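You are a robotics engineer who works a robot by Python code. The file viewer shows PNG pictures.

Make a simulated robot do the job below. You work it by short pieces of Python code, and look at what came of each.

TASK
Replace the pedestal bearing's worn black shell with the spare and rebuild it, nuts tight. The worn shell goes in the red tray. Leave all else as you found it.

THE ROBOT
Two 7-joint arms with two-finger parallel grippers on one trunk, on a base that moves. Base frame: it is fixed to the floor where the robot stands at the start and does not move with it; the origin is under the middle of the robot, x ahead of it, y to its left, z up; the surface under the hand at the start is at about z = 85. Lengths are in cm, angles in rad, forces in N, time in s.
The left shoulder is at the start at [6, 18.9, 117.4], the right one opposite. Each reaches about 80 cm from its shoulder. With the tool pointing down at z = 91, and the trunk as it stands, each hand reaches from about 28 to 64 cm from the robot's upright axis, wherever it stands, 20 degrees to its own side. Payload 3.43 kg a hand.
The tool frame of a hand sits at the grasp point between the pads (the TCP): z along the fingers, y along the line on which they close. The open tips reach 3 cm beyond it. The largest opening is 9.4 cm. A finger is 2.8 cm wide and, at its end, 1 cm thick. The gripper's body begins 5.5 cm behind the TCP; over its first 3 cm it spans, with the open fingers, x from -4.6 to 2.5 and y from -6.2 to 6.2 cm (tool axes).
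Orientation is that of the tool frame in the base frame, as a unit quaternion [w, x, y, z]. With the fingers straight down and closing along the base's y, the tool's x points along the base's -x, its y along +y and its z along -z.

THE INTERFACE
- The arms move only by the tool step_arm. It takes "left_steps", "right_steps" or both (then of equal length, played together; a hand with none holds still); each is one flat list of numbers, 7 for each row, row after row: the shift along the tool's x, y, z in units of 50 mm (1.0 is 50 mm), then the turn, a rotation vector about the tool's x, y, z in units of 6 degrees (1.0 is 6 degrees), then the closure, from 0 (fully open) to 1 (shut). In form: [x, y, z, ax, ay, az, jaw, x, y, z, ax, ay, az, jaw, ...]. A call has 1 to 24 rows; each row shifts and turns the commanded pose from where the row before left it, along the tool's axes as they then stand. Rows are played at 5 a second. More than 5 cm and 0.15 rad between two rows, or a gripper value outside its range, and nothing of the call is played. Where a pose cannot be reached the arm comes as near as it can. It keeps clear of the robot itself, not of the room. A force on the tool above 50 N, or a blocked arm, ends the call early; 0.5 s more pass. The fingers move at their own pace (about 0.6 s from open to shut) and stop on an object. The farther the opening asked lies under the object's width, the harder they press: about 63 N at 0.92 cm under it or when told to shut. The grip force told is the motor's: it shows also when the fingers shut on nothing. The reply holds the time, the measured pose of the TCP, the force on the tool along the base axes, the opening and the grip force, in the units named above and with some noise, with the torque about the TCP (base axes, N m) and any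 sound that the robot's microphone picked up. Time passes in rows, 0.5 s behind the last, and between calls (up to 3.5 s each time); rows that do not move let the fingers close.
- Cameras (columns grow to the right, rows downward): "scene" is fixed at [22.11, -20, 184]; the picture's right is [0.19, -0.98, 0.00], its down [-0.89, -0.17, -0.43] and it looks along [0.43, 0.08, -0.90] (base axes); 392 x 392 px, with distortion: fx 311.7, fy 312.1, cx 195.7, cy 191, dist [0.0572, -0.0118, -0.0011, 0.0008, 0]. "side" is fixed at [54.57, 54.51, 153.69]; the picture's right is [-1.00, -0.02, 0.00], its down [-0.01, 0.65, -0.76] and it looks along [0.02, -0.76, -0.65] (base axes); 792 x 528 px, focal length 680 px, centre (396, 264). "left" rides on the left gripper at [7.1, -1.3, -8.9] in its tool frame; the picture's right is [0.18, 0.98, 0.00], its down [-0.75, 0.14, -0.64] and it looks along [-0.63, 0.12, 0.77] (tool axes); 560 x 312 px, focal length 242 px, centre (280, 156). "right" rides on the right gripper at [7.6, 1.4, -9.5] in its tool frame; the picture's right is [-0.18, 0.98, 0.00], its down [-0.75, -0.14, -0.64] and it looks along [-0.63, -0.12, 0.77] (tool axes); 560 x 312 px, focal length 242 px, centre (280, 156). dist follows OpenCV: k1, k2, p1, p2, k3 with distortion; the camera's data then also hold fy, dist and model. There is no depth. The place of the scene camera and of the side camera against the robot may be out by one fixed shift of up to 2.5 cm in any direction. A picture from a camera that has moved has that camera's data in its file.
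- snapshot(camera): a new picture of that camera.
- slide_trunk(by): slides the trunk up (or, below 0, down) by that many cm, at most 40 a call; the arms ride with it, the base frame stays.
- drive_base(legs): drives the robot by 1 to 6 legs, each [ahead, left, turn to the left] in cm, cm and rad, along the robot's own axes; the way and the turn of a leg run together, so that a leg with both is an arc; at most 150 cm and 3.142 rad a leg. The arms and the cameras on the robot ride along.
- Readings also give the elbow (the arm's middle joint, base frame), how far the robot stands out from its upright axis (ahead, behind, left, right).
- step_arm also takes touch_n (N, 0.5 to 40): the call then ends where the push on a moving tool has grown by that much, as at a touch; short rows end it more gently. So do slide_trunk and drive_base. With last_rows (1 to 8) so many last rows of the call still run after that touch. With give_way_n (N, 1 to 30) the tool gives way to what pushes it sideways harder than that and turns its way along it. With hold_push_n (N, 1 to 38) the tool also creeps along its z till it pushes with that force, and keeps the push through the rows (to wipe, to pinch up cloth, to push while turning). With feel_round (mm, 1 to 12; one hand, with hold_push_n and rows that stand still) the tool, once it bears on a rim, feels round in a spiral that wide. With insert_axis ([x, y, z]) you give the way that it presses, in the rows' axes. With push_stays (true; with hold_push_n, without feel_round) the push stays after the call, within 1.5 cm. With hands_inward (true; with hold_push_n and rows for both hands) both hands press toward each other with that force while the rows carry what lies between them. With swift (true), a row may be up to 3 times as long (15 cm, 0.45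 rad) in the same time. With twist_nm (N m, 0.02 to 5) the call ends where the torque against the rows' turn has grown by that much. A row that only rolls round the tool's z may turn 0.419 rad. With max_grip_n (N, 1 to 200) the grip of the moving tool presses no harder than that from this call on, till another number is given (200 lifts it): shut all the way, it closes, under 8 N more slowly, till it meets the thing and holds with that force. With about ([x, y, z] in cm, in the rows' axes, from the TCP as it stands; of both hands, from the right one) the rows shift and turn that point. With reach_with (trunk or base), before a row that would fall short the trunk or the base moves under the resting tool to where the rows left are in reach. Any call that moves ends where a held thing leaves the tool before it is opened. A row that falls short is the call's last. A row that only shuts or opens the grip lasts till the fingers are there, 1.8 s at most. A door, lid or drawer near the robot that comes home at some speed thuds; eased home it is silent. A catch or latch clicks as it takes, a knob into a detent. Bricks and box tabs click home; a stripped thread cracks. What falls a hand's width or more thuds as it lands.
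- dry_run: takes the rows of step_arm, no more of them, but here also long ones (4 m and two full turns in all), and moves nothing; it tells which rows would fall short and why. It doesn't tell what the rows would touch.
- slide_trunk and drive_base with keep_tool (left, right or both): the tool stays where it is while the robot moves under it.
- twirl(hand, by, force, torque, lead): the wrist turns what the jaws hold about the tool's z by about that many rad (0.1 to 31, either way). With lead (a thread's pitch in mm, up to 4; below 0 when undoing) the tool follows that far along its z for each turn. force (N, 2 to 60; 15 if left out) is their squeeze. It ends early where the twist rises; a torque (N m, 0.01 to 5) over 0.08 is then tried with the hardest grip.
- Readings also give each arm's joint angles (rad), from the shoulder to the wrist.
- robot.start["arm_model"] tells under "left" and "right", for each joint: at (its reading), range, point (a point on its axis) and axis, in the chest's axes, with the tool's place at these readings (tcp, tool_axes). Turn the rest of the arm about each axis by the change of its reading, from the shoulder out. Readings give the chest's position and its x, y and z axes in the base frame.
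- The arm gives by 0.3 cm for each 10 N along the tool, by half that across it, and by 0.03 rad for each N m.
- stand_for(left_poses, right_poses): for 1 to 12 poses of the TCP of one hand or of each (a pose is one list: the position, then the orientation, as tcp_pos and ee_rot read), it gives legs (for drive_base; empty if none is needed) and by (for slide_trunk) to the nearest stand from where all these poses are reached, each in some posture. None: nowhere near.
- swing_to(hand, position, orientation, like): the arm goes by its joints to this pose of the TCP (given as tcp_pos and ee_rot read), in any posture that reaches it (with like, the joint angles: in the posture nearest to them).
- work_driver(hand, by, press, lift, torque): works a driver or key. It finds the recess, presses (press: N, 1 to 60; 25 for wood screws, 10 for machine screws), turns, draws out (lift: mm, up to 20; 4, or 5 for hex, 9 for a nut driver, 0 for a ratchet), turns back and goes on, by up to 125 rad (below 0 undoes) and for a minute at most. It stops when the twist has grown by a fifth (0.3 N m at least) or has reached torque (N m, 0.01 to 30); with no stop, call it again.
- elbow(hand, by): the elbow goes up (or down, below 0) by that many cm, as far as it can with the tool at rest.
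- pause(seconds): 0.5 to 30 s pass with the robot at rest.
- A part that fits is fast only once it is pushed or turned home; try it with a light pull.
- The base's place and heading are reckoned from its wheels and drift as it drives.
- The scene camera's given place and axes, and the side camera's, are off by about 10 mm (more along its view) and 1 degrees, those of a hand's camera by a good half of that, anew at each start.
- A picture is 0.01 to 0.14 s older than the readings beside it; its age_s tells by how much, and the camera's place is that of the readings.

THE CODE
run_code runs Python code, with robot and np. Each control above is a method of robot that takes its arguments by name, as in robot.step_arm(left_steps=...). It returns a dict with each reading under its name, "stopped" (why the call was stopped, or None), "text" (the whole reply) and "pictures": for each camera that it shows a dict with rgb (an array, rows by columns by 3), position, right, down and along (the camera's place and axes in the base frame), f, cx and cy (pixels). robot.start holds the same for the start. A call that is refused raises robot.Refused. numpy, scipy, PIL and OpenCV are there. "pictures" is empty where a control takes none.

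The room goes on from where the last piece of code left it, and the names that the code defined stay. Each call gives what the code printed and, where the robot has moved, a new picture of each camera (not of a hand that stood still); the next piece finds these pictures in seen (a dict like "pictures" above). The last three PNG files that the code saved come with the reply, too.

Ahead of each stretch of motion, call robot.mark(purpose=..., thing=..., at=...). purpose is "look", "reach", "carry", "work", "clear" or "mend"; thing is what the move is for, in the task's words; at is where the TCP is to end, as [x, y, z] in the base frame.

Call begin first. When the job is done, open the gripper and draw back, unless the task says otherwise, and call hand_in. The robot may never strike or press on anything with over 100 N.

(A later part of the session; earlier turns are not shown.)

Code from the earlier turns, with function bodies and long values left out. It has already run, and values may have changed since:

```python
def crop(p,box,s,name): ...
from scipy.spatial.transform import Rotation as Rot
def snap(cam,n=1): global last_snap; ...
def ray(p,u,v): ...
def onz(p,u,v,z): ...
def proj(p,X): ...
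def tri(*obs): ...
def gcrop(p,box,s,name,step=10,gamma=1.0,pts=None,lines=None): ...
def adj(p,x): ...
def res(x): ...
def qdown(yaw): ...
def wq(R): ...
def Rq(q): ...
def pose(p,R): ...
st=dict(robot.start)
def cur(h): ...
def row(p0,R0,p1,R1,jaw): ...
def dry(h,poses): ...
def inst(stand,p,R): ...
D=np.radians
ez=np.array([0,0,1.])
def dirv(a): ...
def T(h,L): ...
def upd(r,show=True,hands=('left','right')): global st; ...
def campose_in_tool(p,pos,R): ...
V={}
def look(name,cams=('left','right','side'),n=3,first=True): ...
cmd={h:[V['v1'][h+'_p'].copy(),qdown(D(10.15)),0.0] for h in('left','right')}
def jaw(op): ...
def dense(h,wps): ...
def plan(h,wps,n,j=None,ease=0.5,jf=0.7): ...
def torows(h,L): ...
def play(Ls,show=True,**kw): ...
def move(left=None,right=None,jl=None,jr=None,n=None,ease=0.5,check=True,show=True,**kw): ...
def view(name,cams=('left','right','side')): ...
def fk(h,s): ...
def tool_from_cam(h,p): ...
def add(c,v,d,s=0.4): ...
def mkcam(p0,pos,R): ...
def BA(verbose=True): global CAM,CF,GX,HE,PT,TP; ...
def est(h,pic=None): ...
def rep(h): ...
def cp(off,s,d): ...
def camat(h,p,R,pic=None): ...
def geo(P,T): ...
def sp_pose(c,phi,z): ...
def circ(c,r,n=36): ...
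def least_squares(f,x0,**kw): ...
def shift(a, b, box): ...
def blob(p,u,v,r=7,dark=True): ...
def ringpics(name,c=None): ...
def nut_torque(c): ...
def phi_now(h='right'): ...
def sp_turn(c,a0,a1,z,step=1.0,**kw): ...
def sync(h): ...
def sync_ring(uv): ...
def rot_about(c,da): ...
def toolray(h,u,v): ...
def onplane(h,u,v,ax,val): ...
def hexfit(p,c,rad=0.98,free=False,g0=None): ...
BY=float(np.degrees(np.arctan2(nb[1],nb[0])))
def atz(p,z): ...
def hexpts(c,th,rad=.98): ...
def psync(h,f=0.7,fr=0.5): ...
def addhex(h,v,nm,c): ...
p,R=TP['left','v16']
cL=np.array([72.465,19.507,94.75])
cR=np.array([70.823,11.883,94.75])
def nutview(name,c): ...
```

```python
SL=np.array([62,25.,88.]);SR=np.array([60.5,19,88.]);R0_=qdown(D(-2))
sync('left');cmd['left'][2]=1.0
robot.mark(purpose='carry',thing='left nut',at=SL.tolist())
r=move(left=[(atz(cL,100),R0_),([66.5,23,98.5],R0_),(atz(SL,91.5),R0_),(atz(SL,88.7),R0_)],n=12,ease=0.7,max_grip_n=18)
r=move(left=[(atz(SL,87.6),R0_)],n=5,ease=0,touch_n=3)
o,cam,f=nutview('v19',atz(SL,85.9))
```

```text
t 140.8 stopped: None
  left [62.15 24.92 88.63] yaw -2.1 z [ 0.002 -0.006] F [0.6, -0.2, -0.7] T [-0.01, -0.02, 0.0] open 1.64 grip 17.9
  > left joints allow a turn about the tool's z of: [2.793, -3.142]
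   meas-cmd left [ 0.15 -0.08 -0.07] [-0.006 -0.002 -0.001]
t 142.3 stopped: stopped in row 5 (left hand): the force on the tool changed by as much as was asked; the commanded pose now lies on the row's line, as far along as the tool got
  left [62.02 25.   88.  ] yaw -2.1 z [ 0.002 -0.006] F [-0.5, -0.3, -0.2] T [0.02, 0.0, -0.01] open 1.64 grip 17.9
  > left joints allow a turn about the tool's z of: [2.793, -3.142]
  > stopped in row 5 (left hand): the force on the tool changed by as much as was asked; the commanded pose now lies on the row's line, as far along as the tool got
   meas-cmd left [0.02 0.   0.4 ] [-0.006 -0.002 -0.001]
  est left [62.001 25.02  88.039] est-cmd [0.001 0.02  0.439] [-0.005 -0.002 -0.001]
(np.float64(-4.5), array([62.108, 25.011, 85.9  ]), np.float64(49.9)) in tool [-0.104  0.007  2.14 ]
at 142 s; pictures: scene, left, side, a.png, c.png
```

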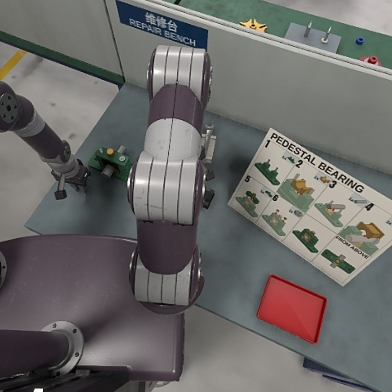

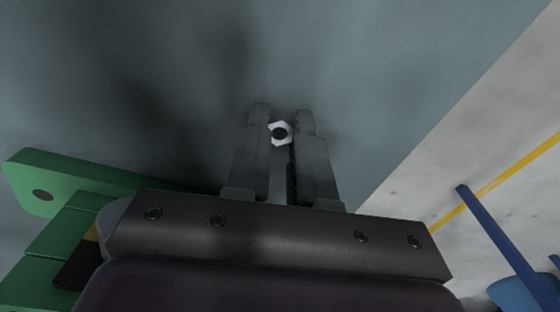

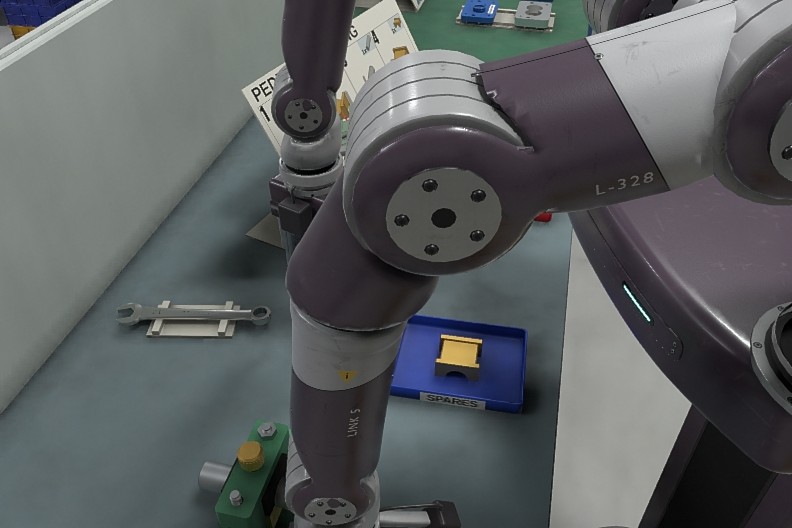

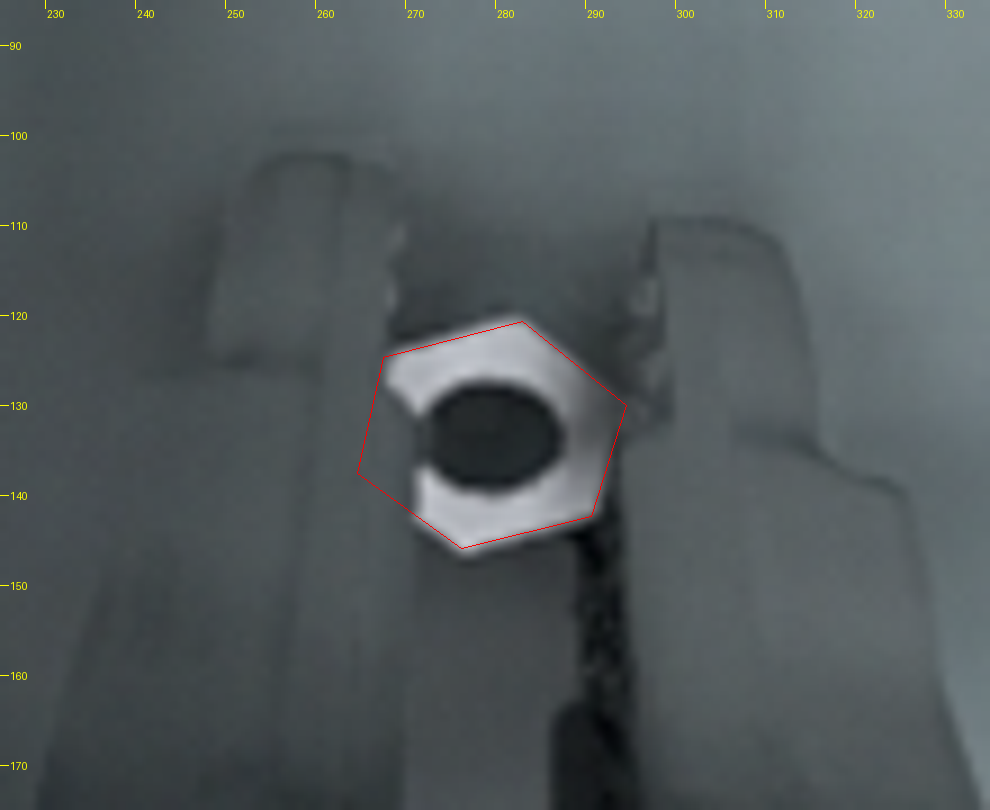

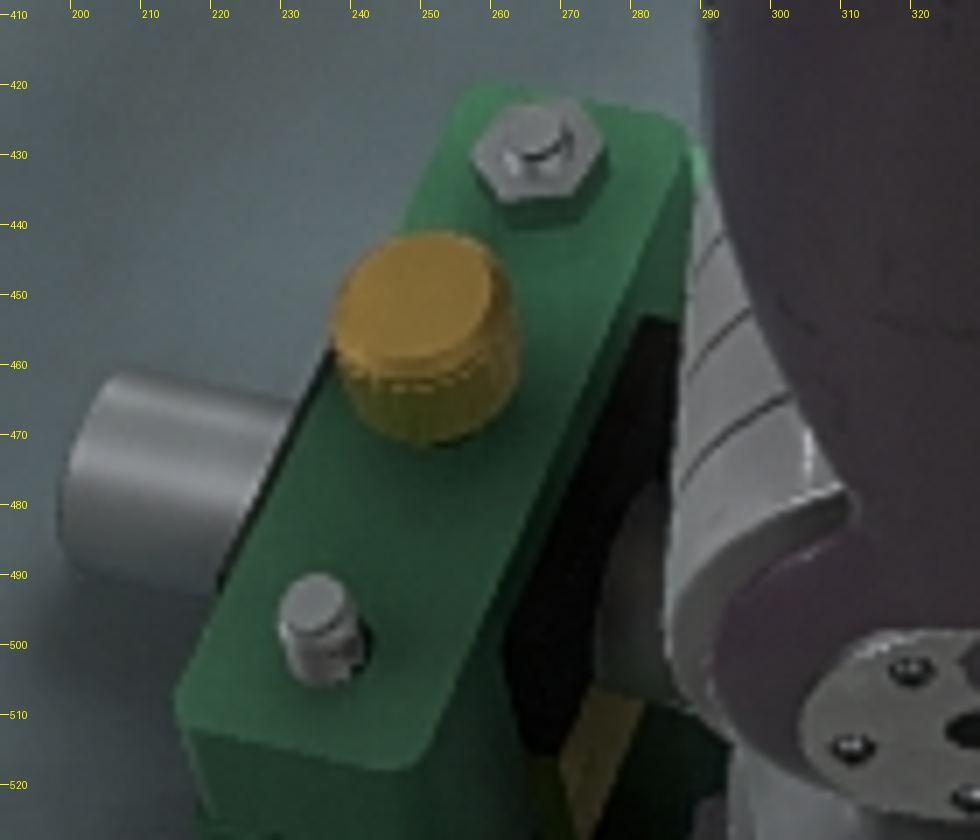

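```python
def seq(h,first,wps,n,j=None,ease=0.6):
    keep=cmd[h];cmd[h]=list(first[-1]);L=list(first)+plan(h,wps,n,j=j,ease=ease);cmd[h]=keep;return L
cmd['left'][0]=est('left')[0];cmd['left'][1]=Rot.from_rotvec([-.003,-.001,0])*cmd['left'][1]
robot.mark(purpose='clear',thing='left nut',at=atz(SL,92).tolist())
p0=cmd['left'][0]
r=play({'left':[(p0+[0,0,.04],R0_,jaw(2.45))]},show=False)
robot.mark(purpose='reach',thing='right nut',at=atz(cR,97.2).tolist())
r=move(left=[(atz(SL,92.5),R0_),([65.5,19,100],R0_),(atz(cR,101)+[-.4,.2,0],R0_),(atz(cR,99.9),R0_)],n=12,ease=0.7)
upd(robot.pause(seconds=0.5),False)
o,cam,f=nutview('v20',cR)
```

```text
t 146.0 stopped: None
  left [ 70.97  11.66 100.07] yaw -2.1 z [-0.004  0.004] F [-0.2, 0.2, 0.1] T [0.03, 0.0, 0.0] open 2.44 grip 0.1
  > left joints allow a turn about the tool's z of: [3.142, -2.793]
   meas-cmd left [ 0.147 -0.223  0.17 ] [ 0.004  0.004 -0.001]
  est left [70.93  11.632 99.783] est-cmd [ 0.107 -0.251 -0.117] [ 0.004  0.004 -0.001]
(np.float64(8.1), array([70.906, 11.877, 94.75 ]), np.float64(75.4)) in tool [0.013 0.224 5.034]
at 146 s; pictures: scene, left, side, a.png, c.png
```

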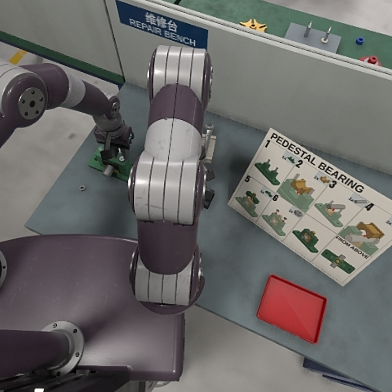

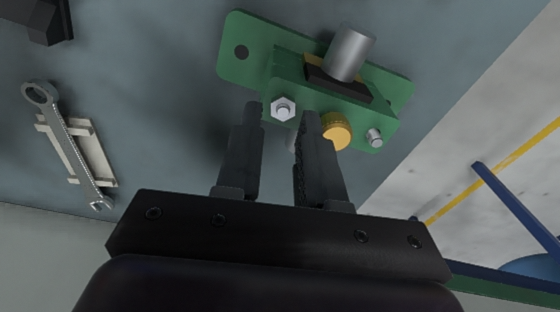

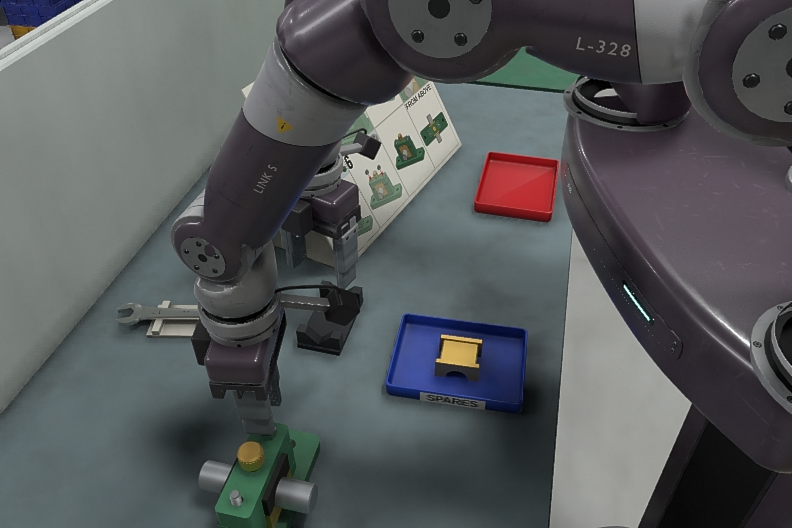

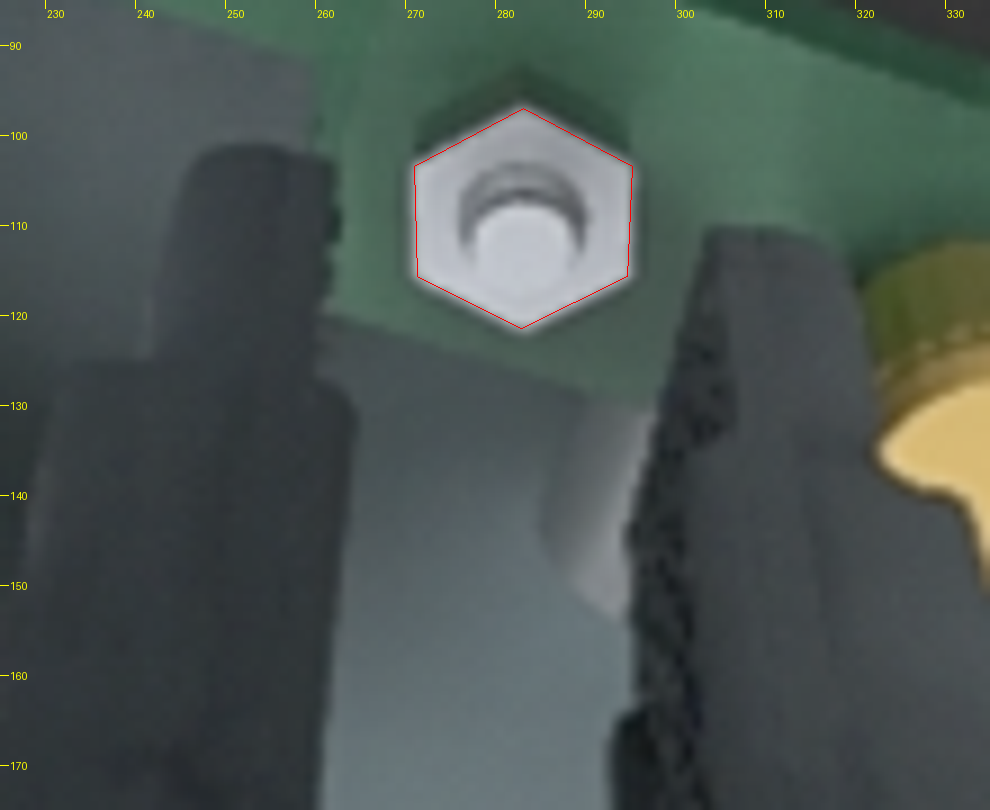

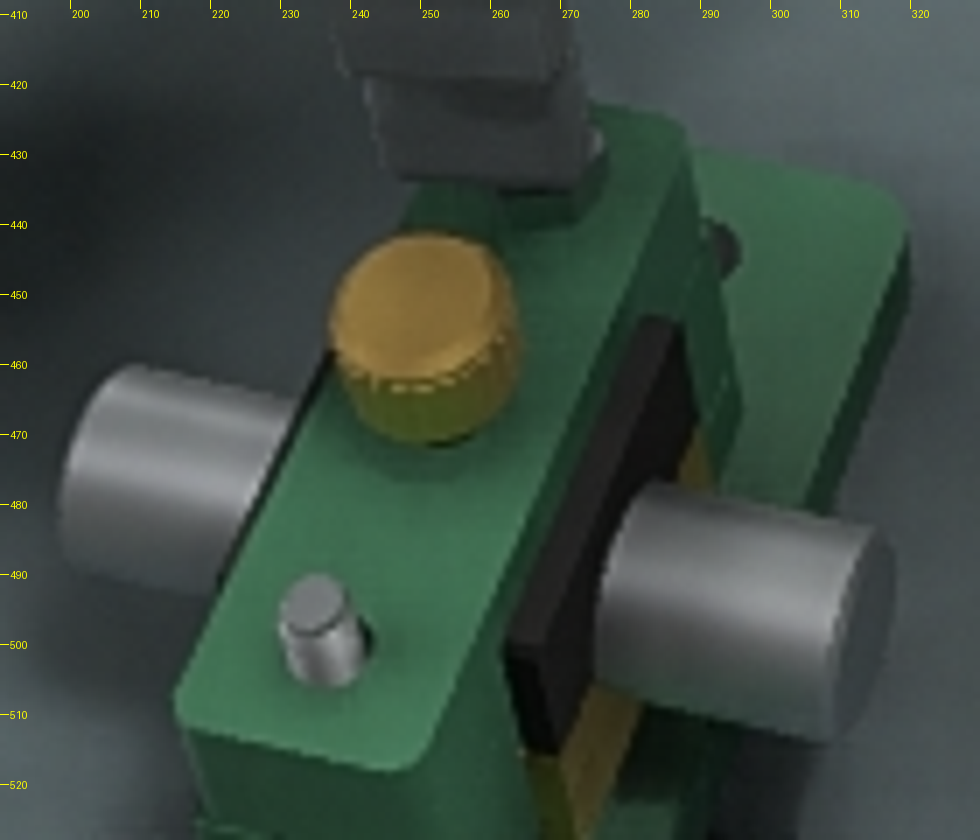

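```python
cmd['left'][0]=atz(cR,99.85)+[0.04,-0.2,0]
r=move(left=[(atz(cR,99.2),qdown(D(5))),(atz(cR,97.2),qdown(D(7.5)))],n=6,ease=0.6,touch_n=3,max_grip_n=200)
o,cam,f=nutview('v21',cR)
```

```text
t 148.5 stopped: None
  left [70.8  11.84 97.25] yaw 7.3 z [0.006 0.004] F [-1.1, -0.4, 2.7] T [0.0, 0.05, 0.02] open 2.44 grip 0.1
  > left joints allow a turn about the tool's z of: [3.316, -2.618]
   meas-cmd left [-0.023 -0.043  0.05 ] [ 0.004 -0.006 -0.003]
  est left [70.855 11.733 97.2  ] est-cmd [ 0.032 -0.15   0.   ] [ 0.004 -0.004 -0.003]
(np.float64(8.2), array([70.883, 11.945, 94.75 ]), np.float64(89.1)) in tool [-0.043  0.197  2.451]
at 149 s; pictures: scene, left, side, a.png, c.png
```

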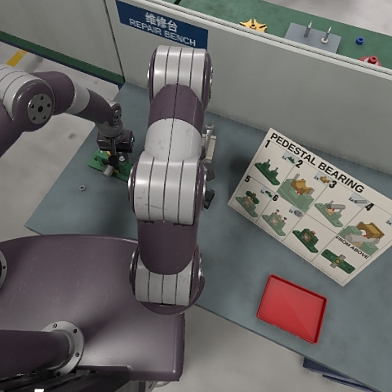

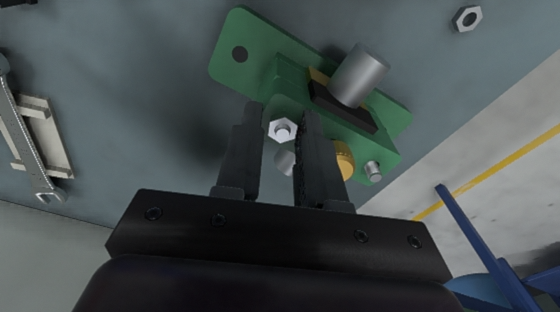

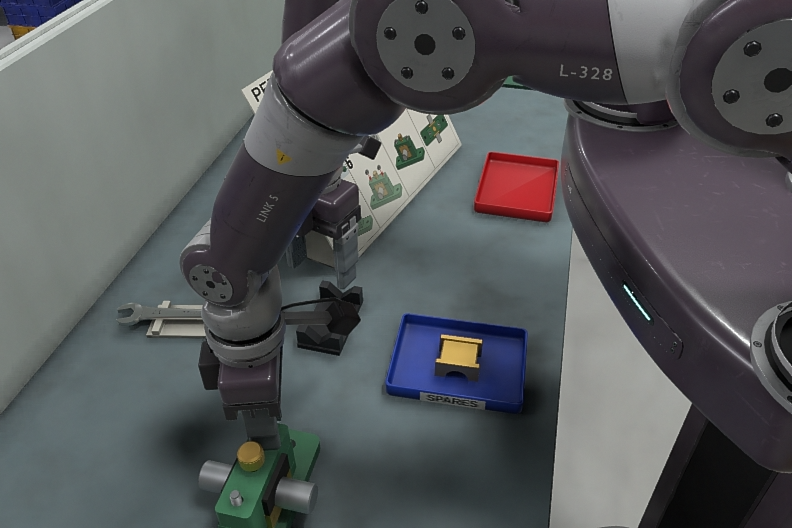

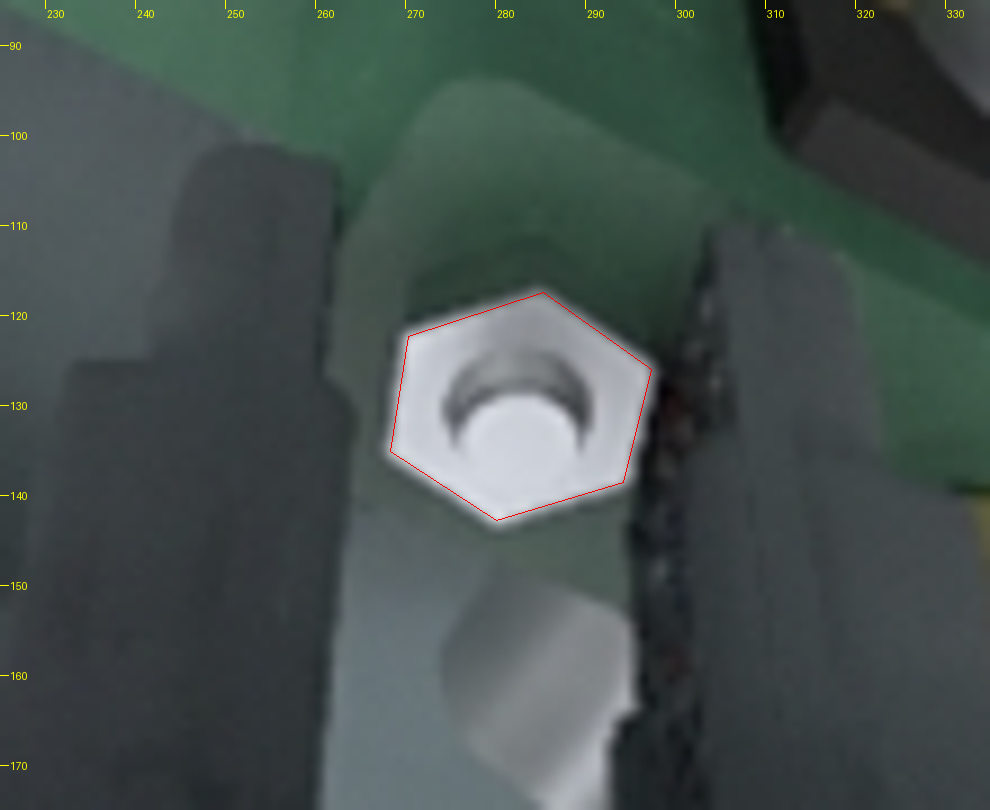

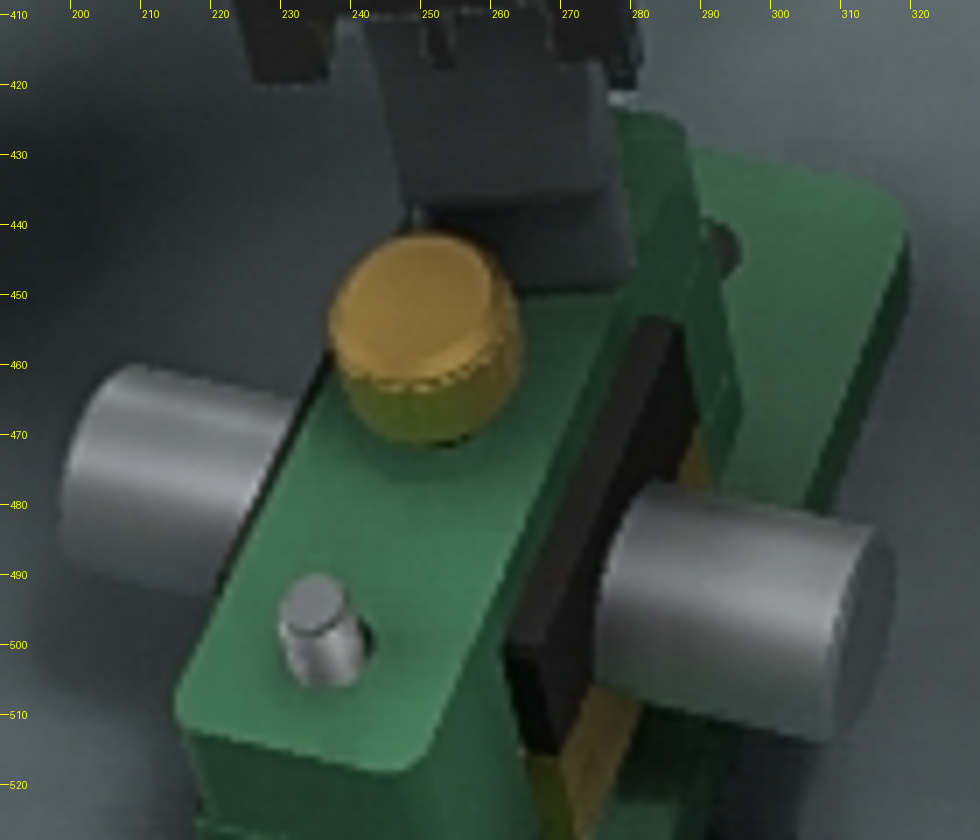

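```python
p0,R0=cmd['left'][:2]
r=play({'left':[(p0+[0.0,.15,.04],R0,cmd['left'][2])]})
robot.mark(purpose='work',thing='right nut, run off by hand',at=atz(cR,98.2).tolist())
r=upd(robot.twirl(hand='left',by=-31,force=15,lead=-1.5),hands=['left'])
o,cam,f=nutview('v22',cR+.75*ez)
```

```text
t 149.4 stopped: None
  left [70.76 12.11 97.26] yaw 7.3 z [0.006 0.004] F [0.0, 0.2, -0.3] T [0.02, 0.0, -0.01] open 2.44 grip 0.1
  > left joints allow a turn about the tool's z of: [3.316, -2.618]
   meas-cmd left [-0.063  0.077  0.02 ] [ 0.004 -0.006 -0.003]
t 208.2 stopped: None
  left [70.86 11.88 98.02] yaw 139.3 z [-0.005  0.004] F [0.5, 0.5, -0.6] T [0.04, -0.01, 0.0] open 2.65 grip 0.1
  > fingers rolled: -27.402
  > strokes: 10
  est left [70.879 11.908 98.076] est-cmd [ 0.056 -0.125  0.836] [ 0.006 -0.001  2.301]
(np.float64(-33.4), array([71.231, 11.603, 95.5  ]), np.float64(6.7)) in tool [ 0.478 -0.     2.574]
at 208 s; pictures: scene, left, side, a.png, c.png
```

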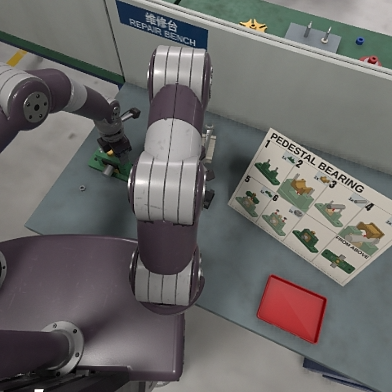

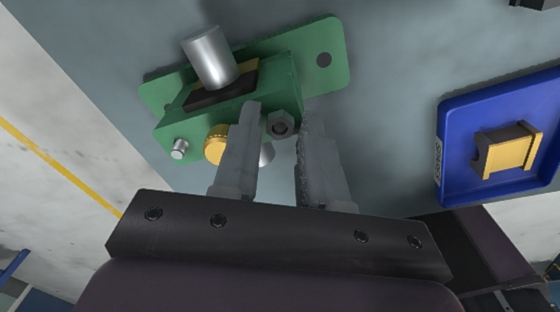

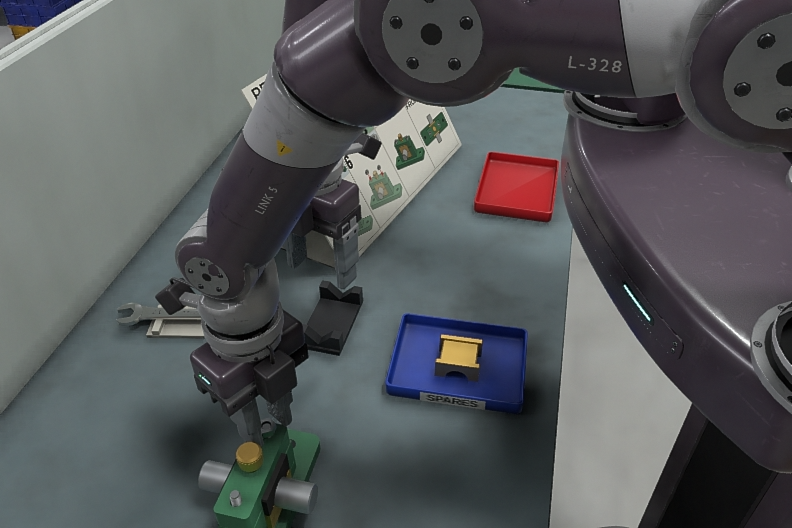

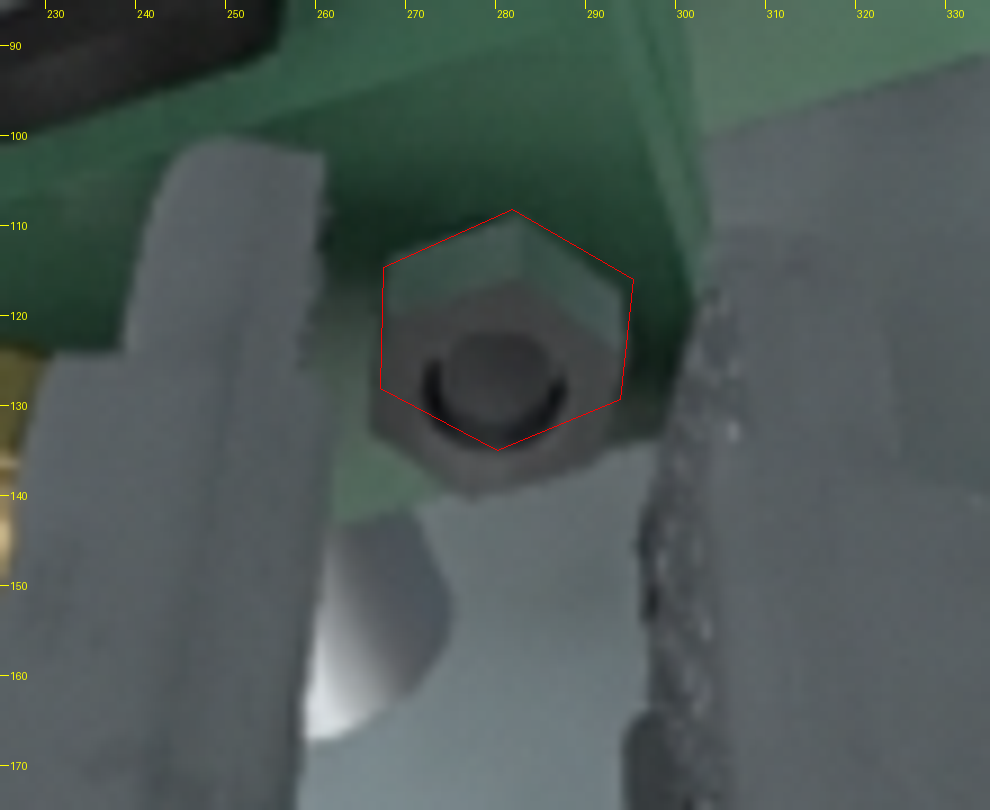

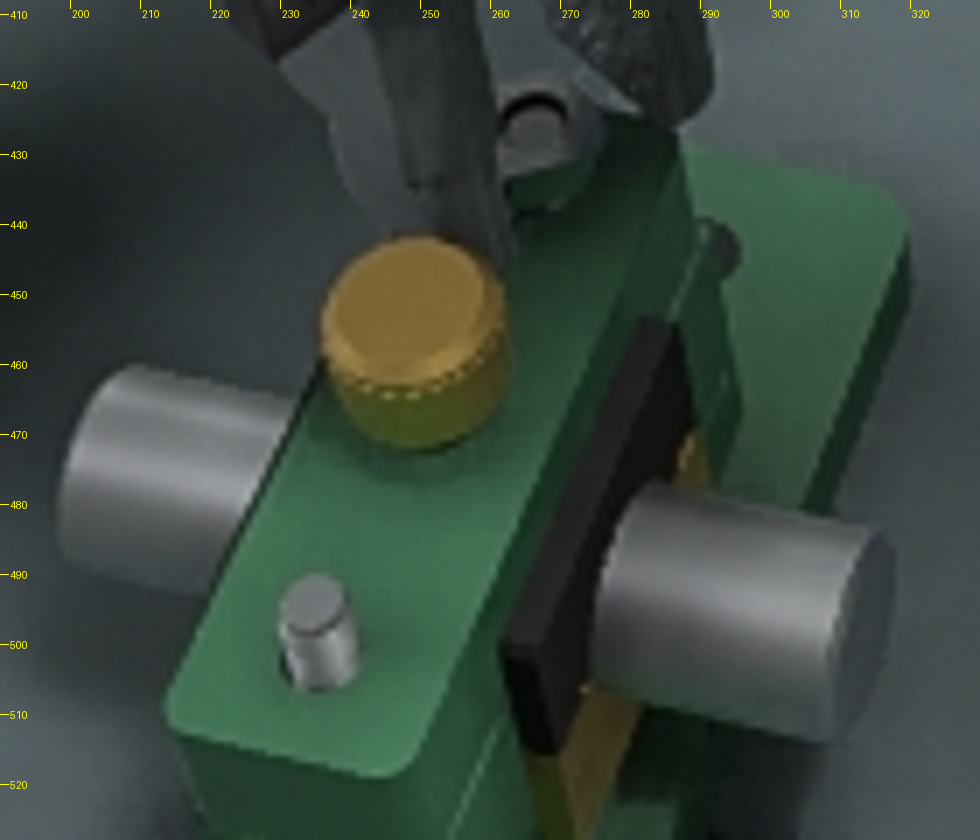

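```python
sync('left');cmd['left'][2]=jaw(2.6);p0,R0=cmd['left'][:2]
r=play({'left':[(p0+[-.03,0,-.28],R0,cmd['left'][2])]})
r=upd(robot.twirl(hand='left',by=-3*np.pi,force=15,lead=-1.5),hands=['left'])
o,cam,f=nutview('v23',cR+1.3*ez)
```

```text
t 208.7 stopped: None
  left [70.84 11.96 97.74] yaw 139.4 z [-0.007  0.005] F [-0.7, -0.4, -0.5] T [0.01, 0.03, -0.02] open 2.65 grip 0.1
  > left joints allow a turn about the tool's z of: [5.585, -0.175]
   meas-cmd left [-0.009  0.052 -0.056] [0.002 0.003 0.001]
t 225.5 stopped: it has come off its thread and is still held
  left [70.91 11.96 98.17] yaw 129.7 z [-0.009 -0.   ] F [0.4, -0.7, 0.7] T [0.0, 0.0, 0.02] open 1.65 grip 11.7
  > fingers rolled: -6.109
  > strokes: 3
  > stopped: it has come off its thread and is still held
  est left [70.913 11.965 98.248] est-cmd [0.064 0.057 0.452] [-0.005  0.005 -0.168]
(np.float64(10.2), array([70.54 , 11.665, 96.05 ]), np.float64(1.1)) in tool [0.003 0.461 2.202]
at 226 s; pictures: scene, left, side, a.png, c.png
```

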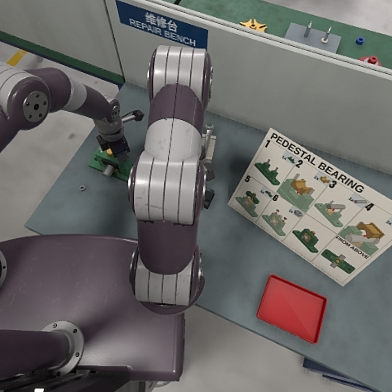

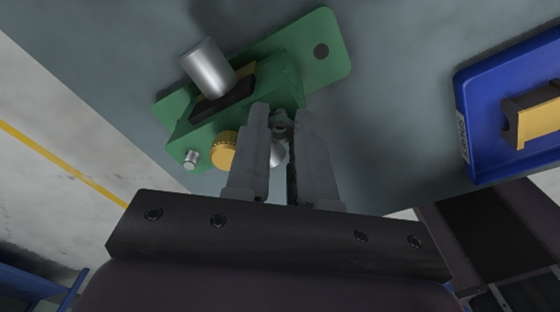

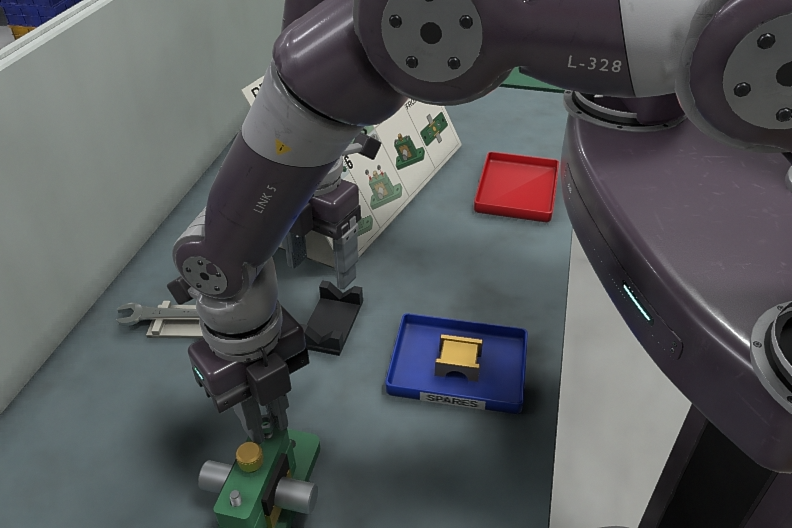

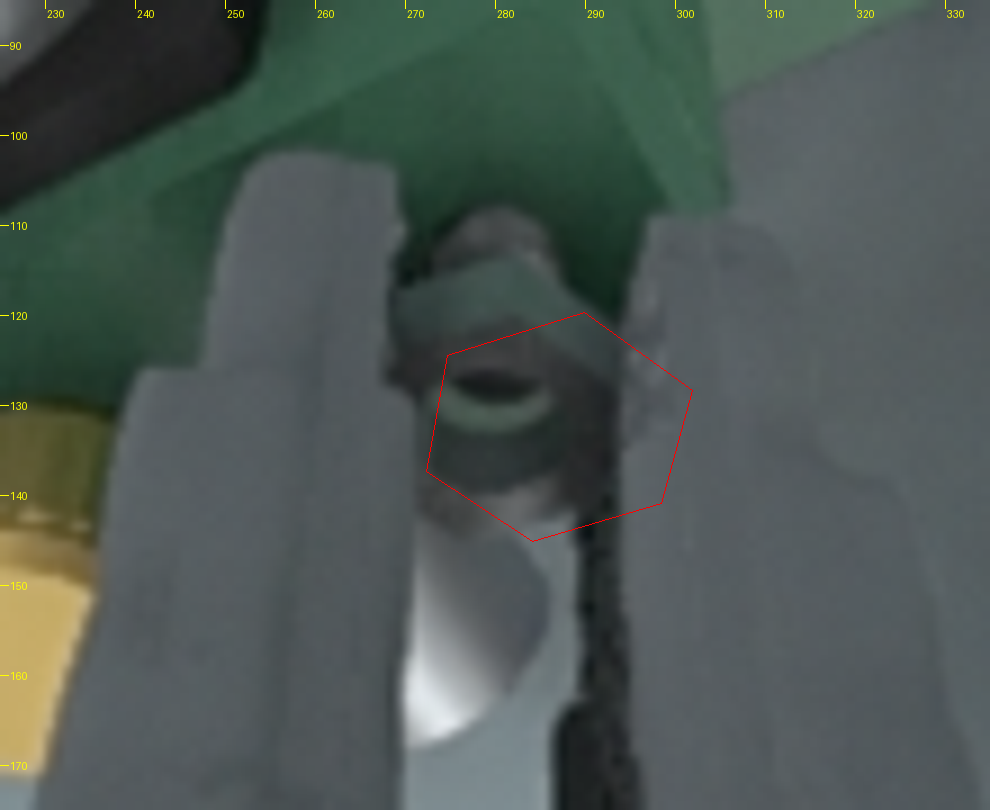

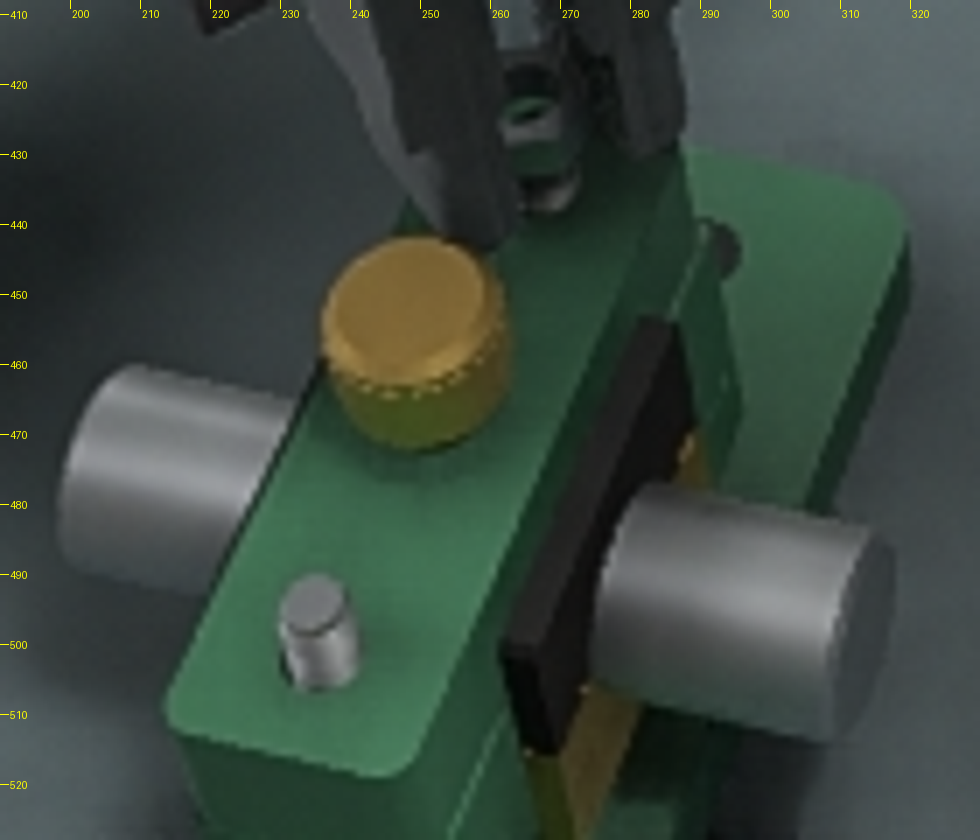

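```python
sync('left');cmd['left'][2]=1.0
robot.mark(purpose='carry',thing='right nut',at=SR.tolist())
r=move(left=[(atz(cR,100.3),qdown(D(122))),([64.5,16,99.5],qdown(D(60))),(atz(SR,93),qdown(D(5))),(atz(SR,88.7),R0_)],ease=0.3,max_grip_n=18)
r=move(left=[(atz(SR,87.6),R0_)],n=5,ease=0,touch_n=3)
o,cam,f=nutview('v24',atz(SR,85.9))
```

```text
t 230.6 stopped: None
  left [60.43 19.02 88.59] yaw -1.8 z [0.    0.002] F [-0.2, 0.1, -0.1] T [0.0, 0.01, -0.02] open 1.65 grip 12.4
  > left joints allow a turn about the tool's z of: [5.934, -2.793]
   meas-cmd left [-0.07  0.02 -0.11] [ 0.002 -0.     0.003]
t 232.1 stopped: stopped in row 5 (left hand): the force on the tool changed by as much as was asked; the commanded pose now lies on the row's line, as far along as the tool got
  left [60.49 19.03 88.05] yaw -1.7 z [0.    0.002] F [-0.1, 0.1, -0.3] T [0.01, -0.02, 0.02] open 1.65 grip 12.1
  > left joints allow a turn about the tool's z of: [5.934, -2.793]
  > stopped in row 5 (left hand): the force on the tool changed by as much as was asked; the commanded pose now lies on the row's line, as far along as the tool got
   meas-cmd left [-0.01  0.03  0.45] [ 0.002 -0.     0.005]
  est left [60.517 19.053 88.028] est-cmd [0.017 0.053 0.428] [ 0.004 -0.     0.004]
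(np.float64(-4.1), array([60.571, 19.074, 85.9  ]), np.float64(60.2)) in tool [-0.053  0.013  2.128]
at 232 s; pictures: scene, left, side, a.png, c.png
```

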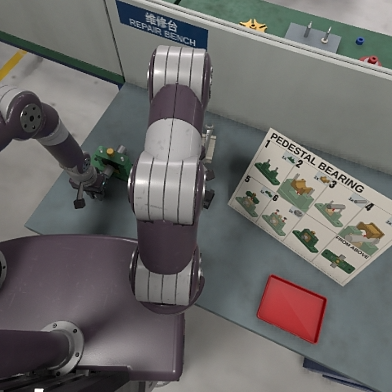

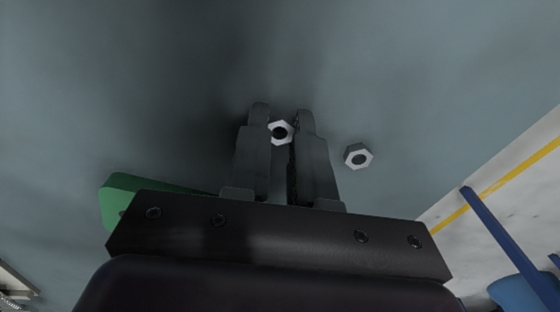

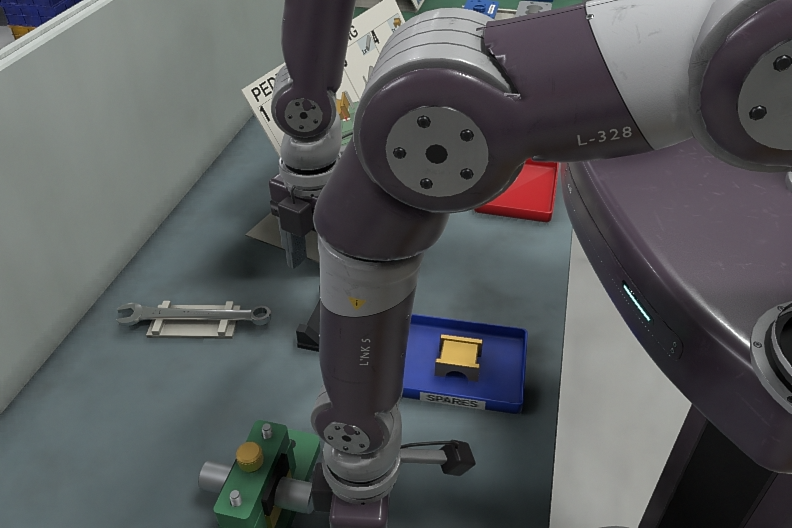

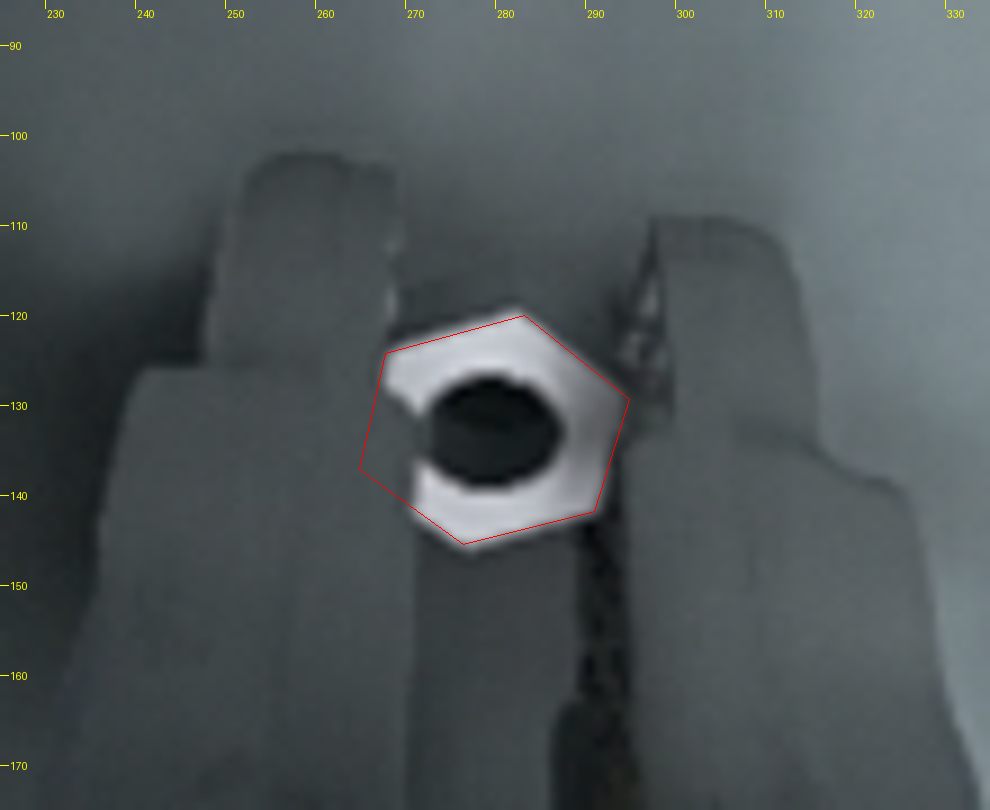

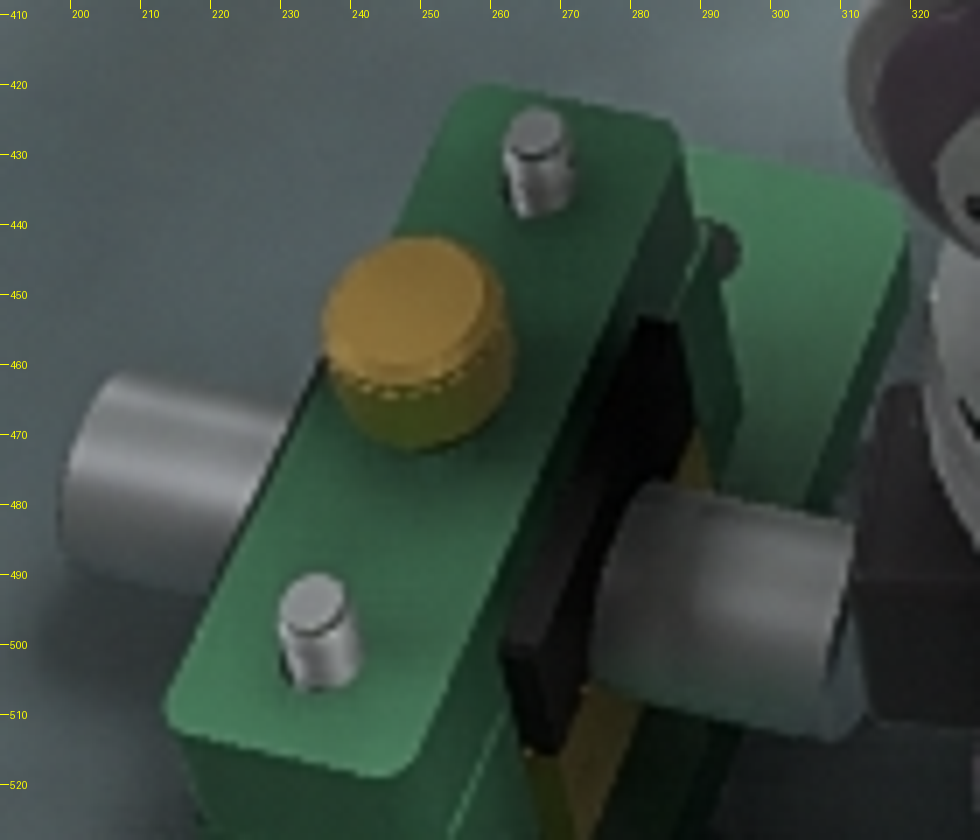

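```python
cmd['left'][0]=est('left')[0];cmd['left'][1]=Rot.from_rotvec([.001,0,.003])*cmd['left'][1]
robot.mark(purpose='clear',thing='right nut',at=atz(SR,92).tolist())
p0=cmd['left'][0]
r=play({'left':[(p0+[0,0,.04],R0_,jaw(2.6))]},show=False)
cup=onz(CF['side'],190+408/7,408+297/7,96.55);print(cup)
RB=qdown(D(BY))
robot.mark(purpose='reach',thing='bearing cap',at=atz(cup,97.9).tolist())
r=move(left=[(atz(SR,92.5),R0_),([65,17.8,100.3],qdown(D(-7))),(atz(cup,101.2)+[-.4,.1,0],RB),(atz(cup,100),RB)],jl=jaw(3.9),n=12,ease=0.7)
r=move(left=[(atz(cup,97.9),RB)],n=4,ease=0.3,touch_n=4,max_grip_n=200)
q,Q=rep('left');o=view('v25');cam=camat('left',q,Q,o['left'])
gcrop(o['left'],(180,30,390,190),6,'a.png',gamma=0.8,lines=[proj(cam,circ(c_,r_)) for c_,r_ in((cup,1.0),(atz(cL,95.07),.41),(atz(cR,95.07),.41))])
```

```text
[71.74  15.706 96.55 ]
t 235.3 stopped: None
  left [71.7  15.54 99.83] yaw -12.5 z [ 0.002 -0.004] F [0.2, -0.9, -0.6] T [0.02, -0.01, 0.02] open 3.78 grip 0.0
  > left joints allow a turn about the tool's z of: [2.967, -2.967]
   meas-cmd left [-0.04  -0.166 -0.17 ] [-0.004 -0.002 -0.008]
t 236.7 stopped: None
  left [71.61 15.8  97.79] yaw -12.4 z [ 0.002 -0.004] F [0.7, 0.0, -0.7] T [-0.01, 0.0, 0.0] open 3.78 grip 0.0
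  > left joints allow a turn about the tool's z of: [2.967, -2.967]
   meas-cmd left [-0.13   0.094 -0.11 ] [-0.004 -0.002 -0.006]
  est left [71.63  15.722 97.832] est-cmd [-0.11   0.016 -0.068] [-0.003 -0.    -0.006]
at 237 s; pictures: scene, left, side, a.png
```

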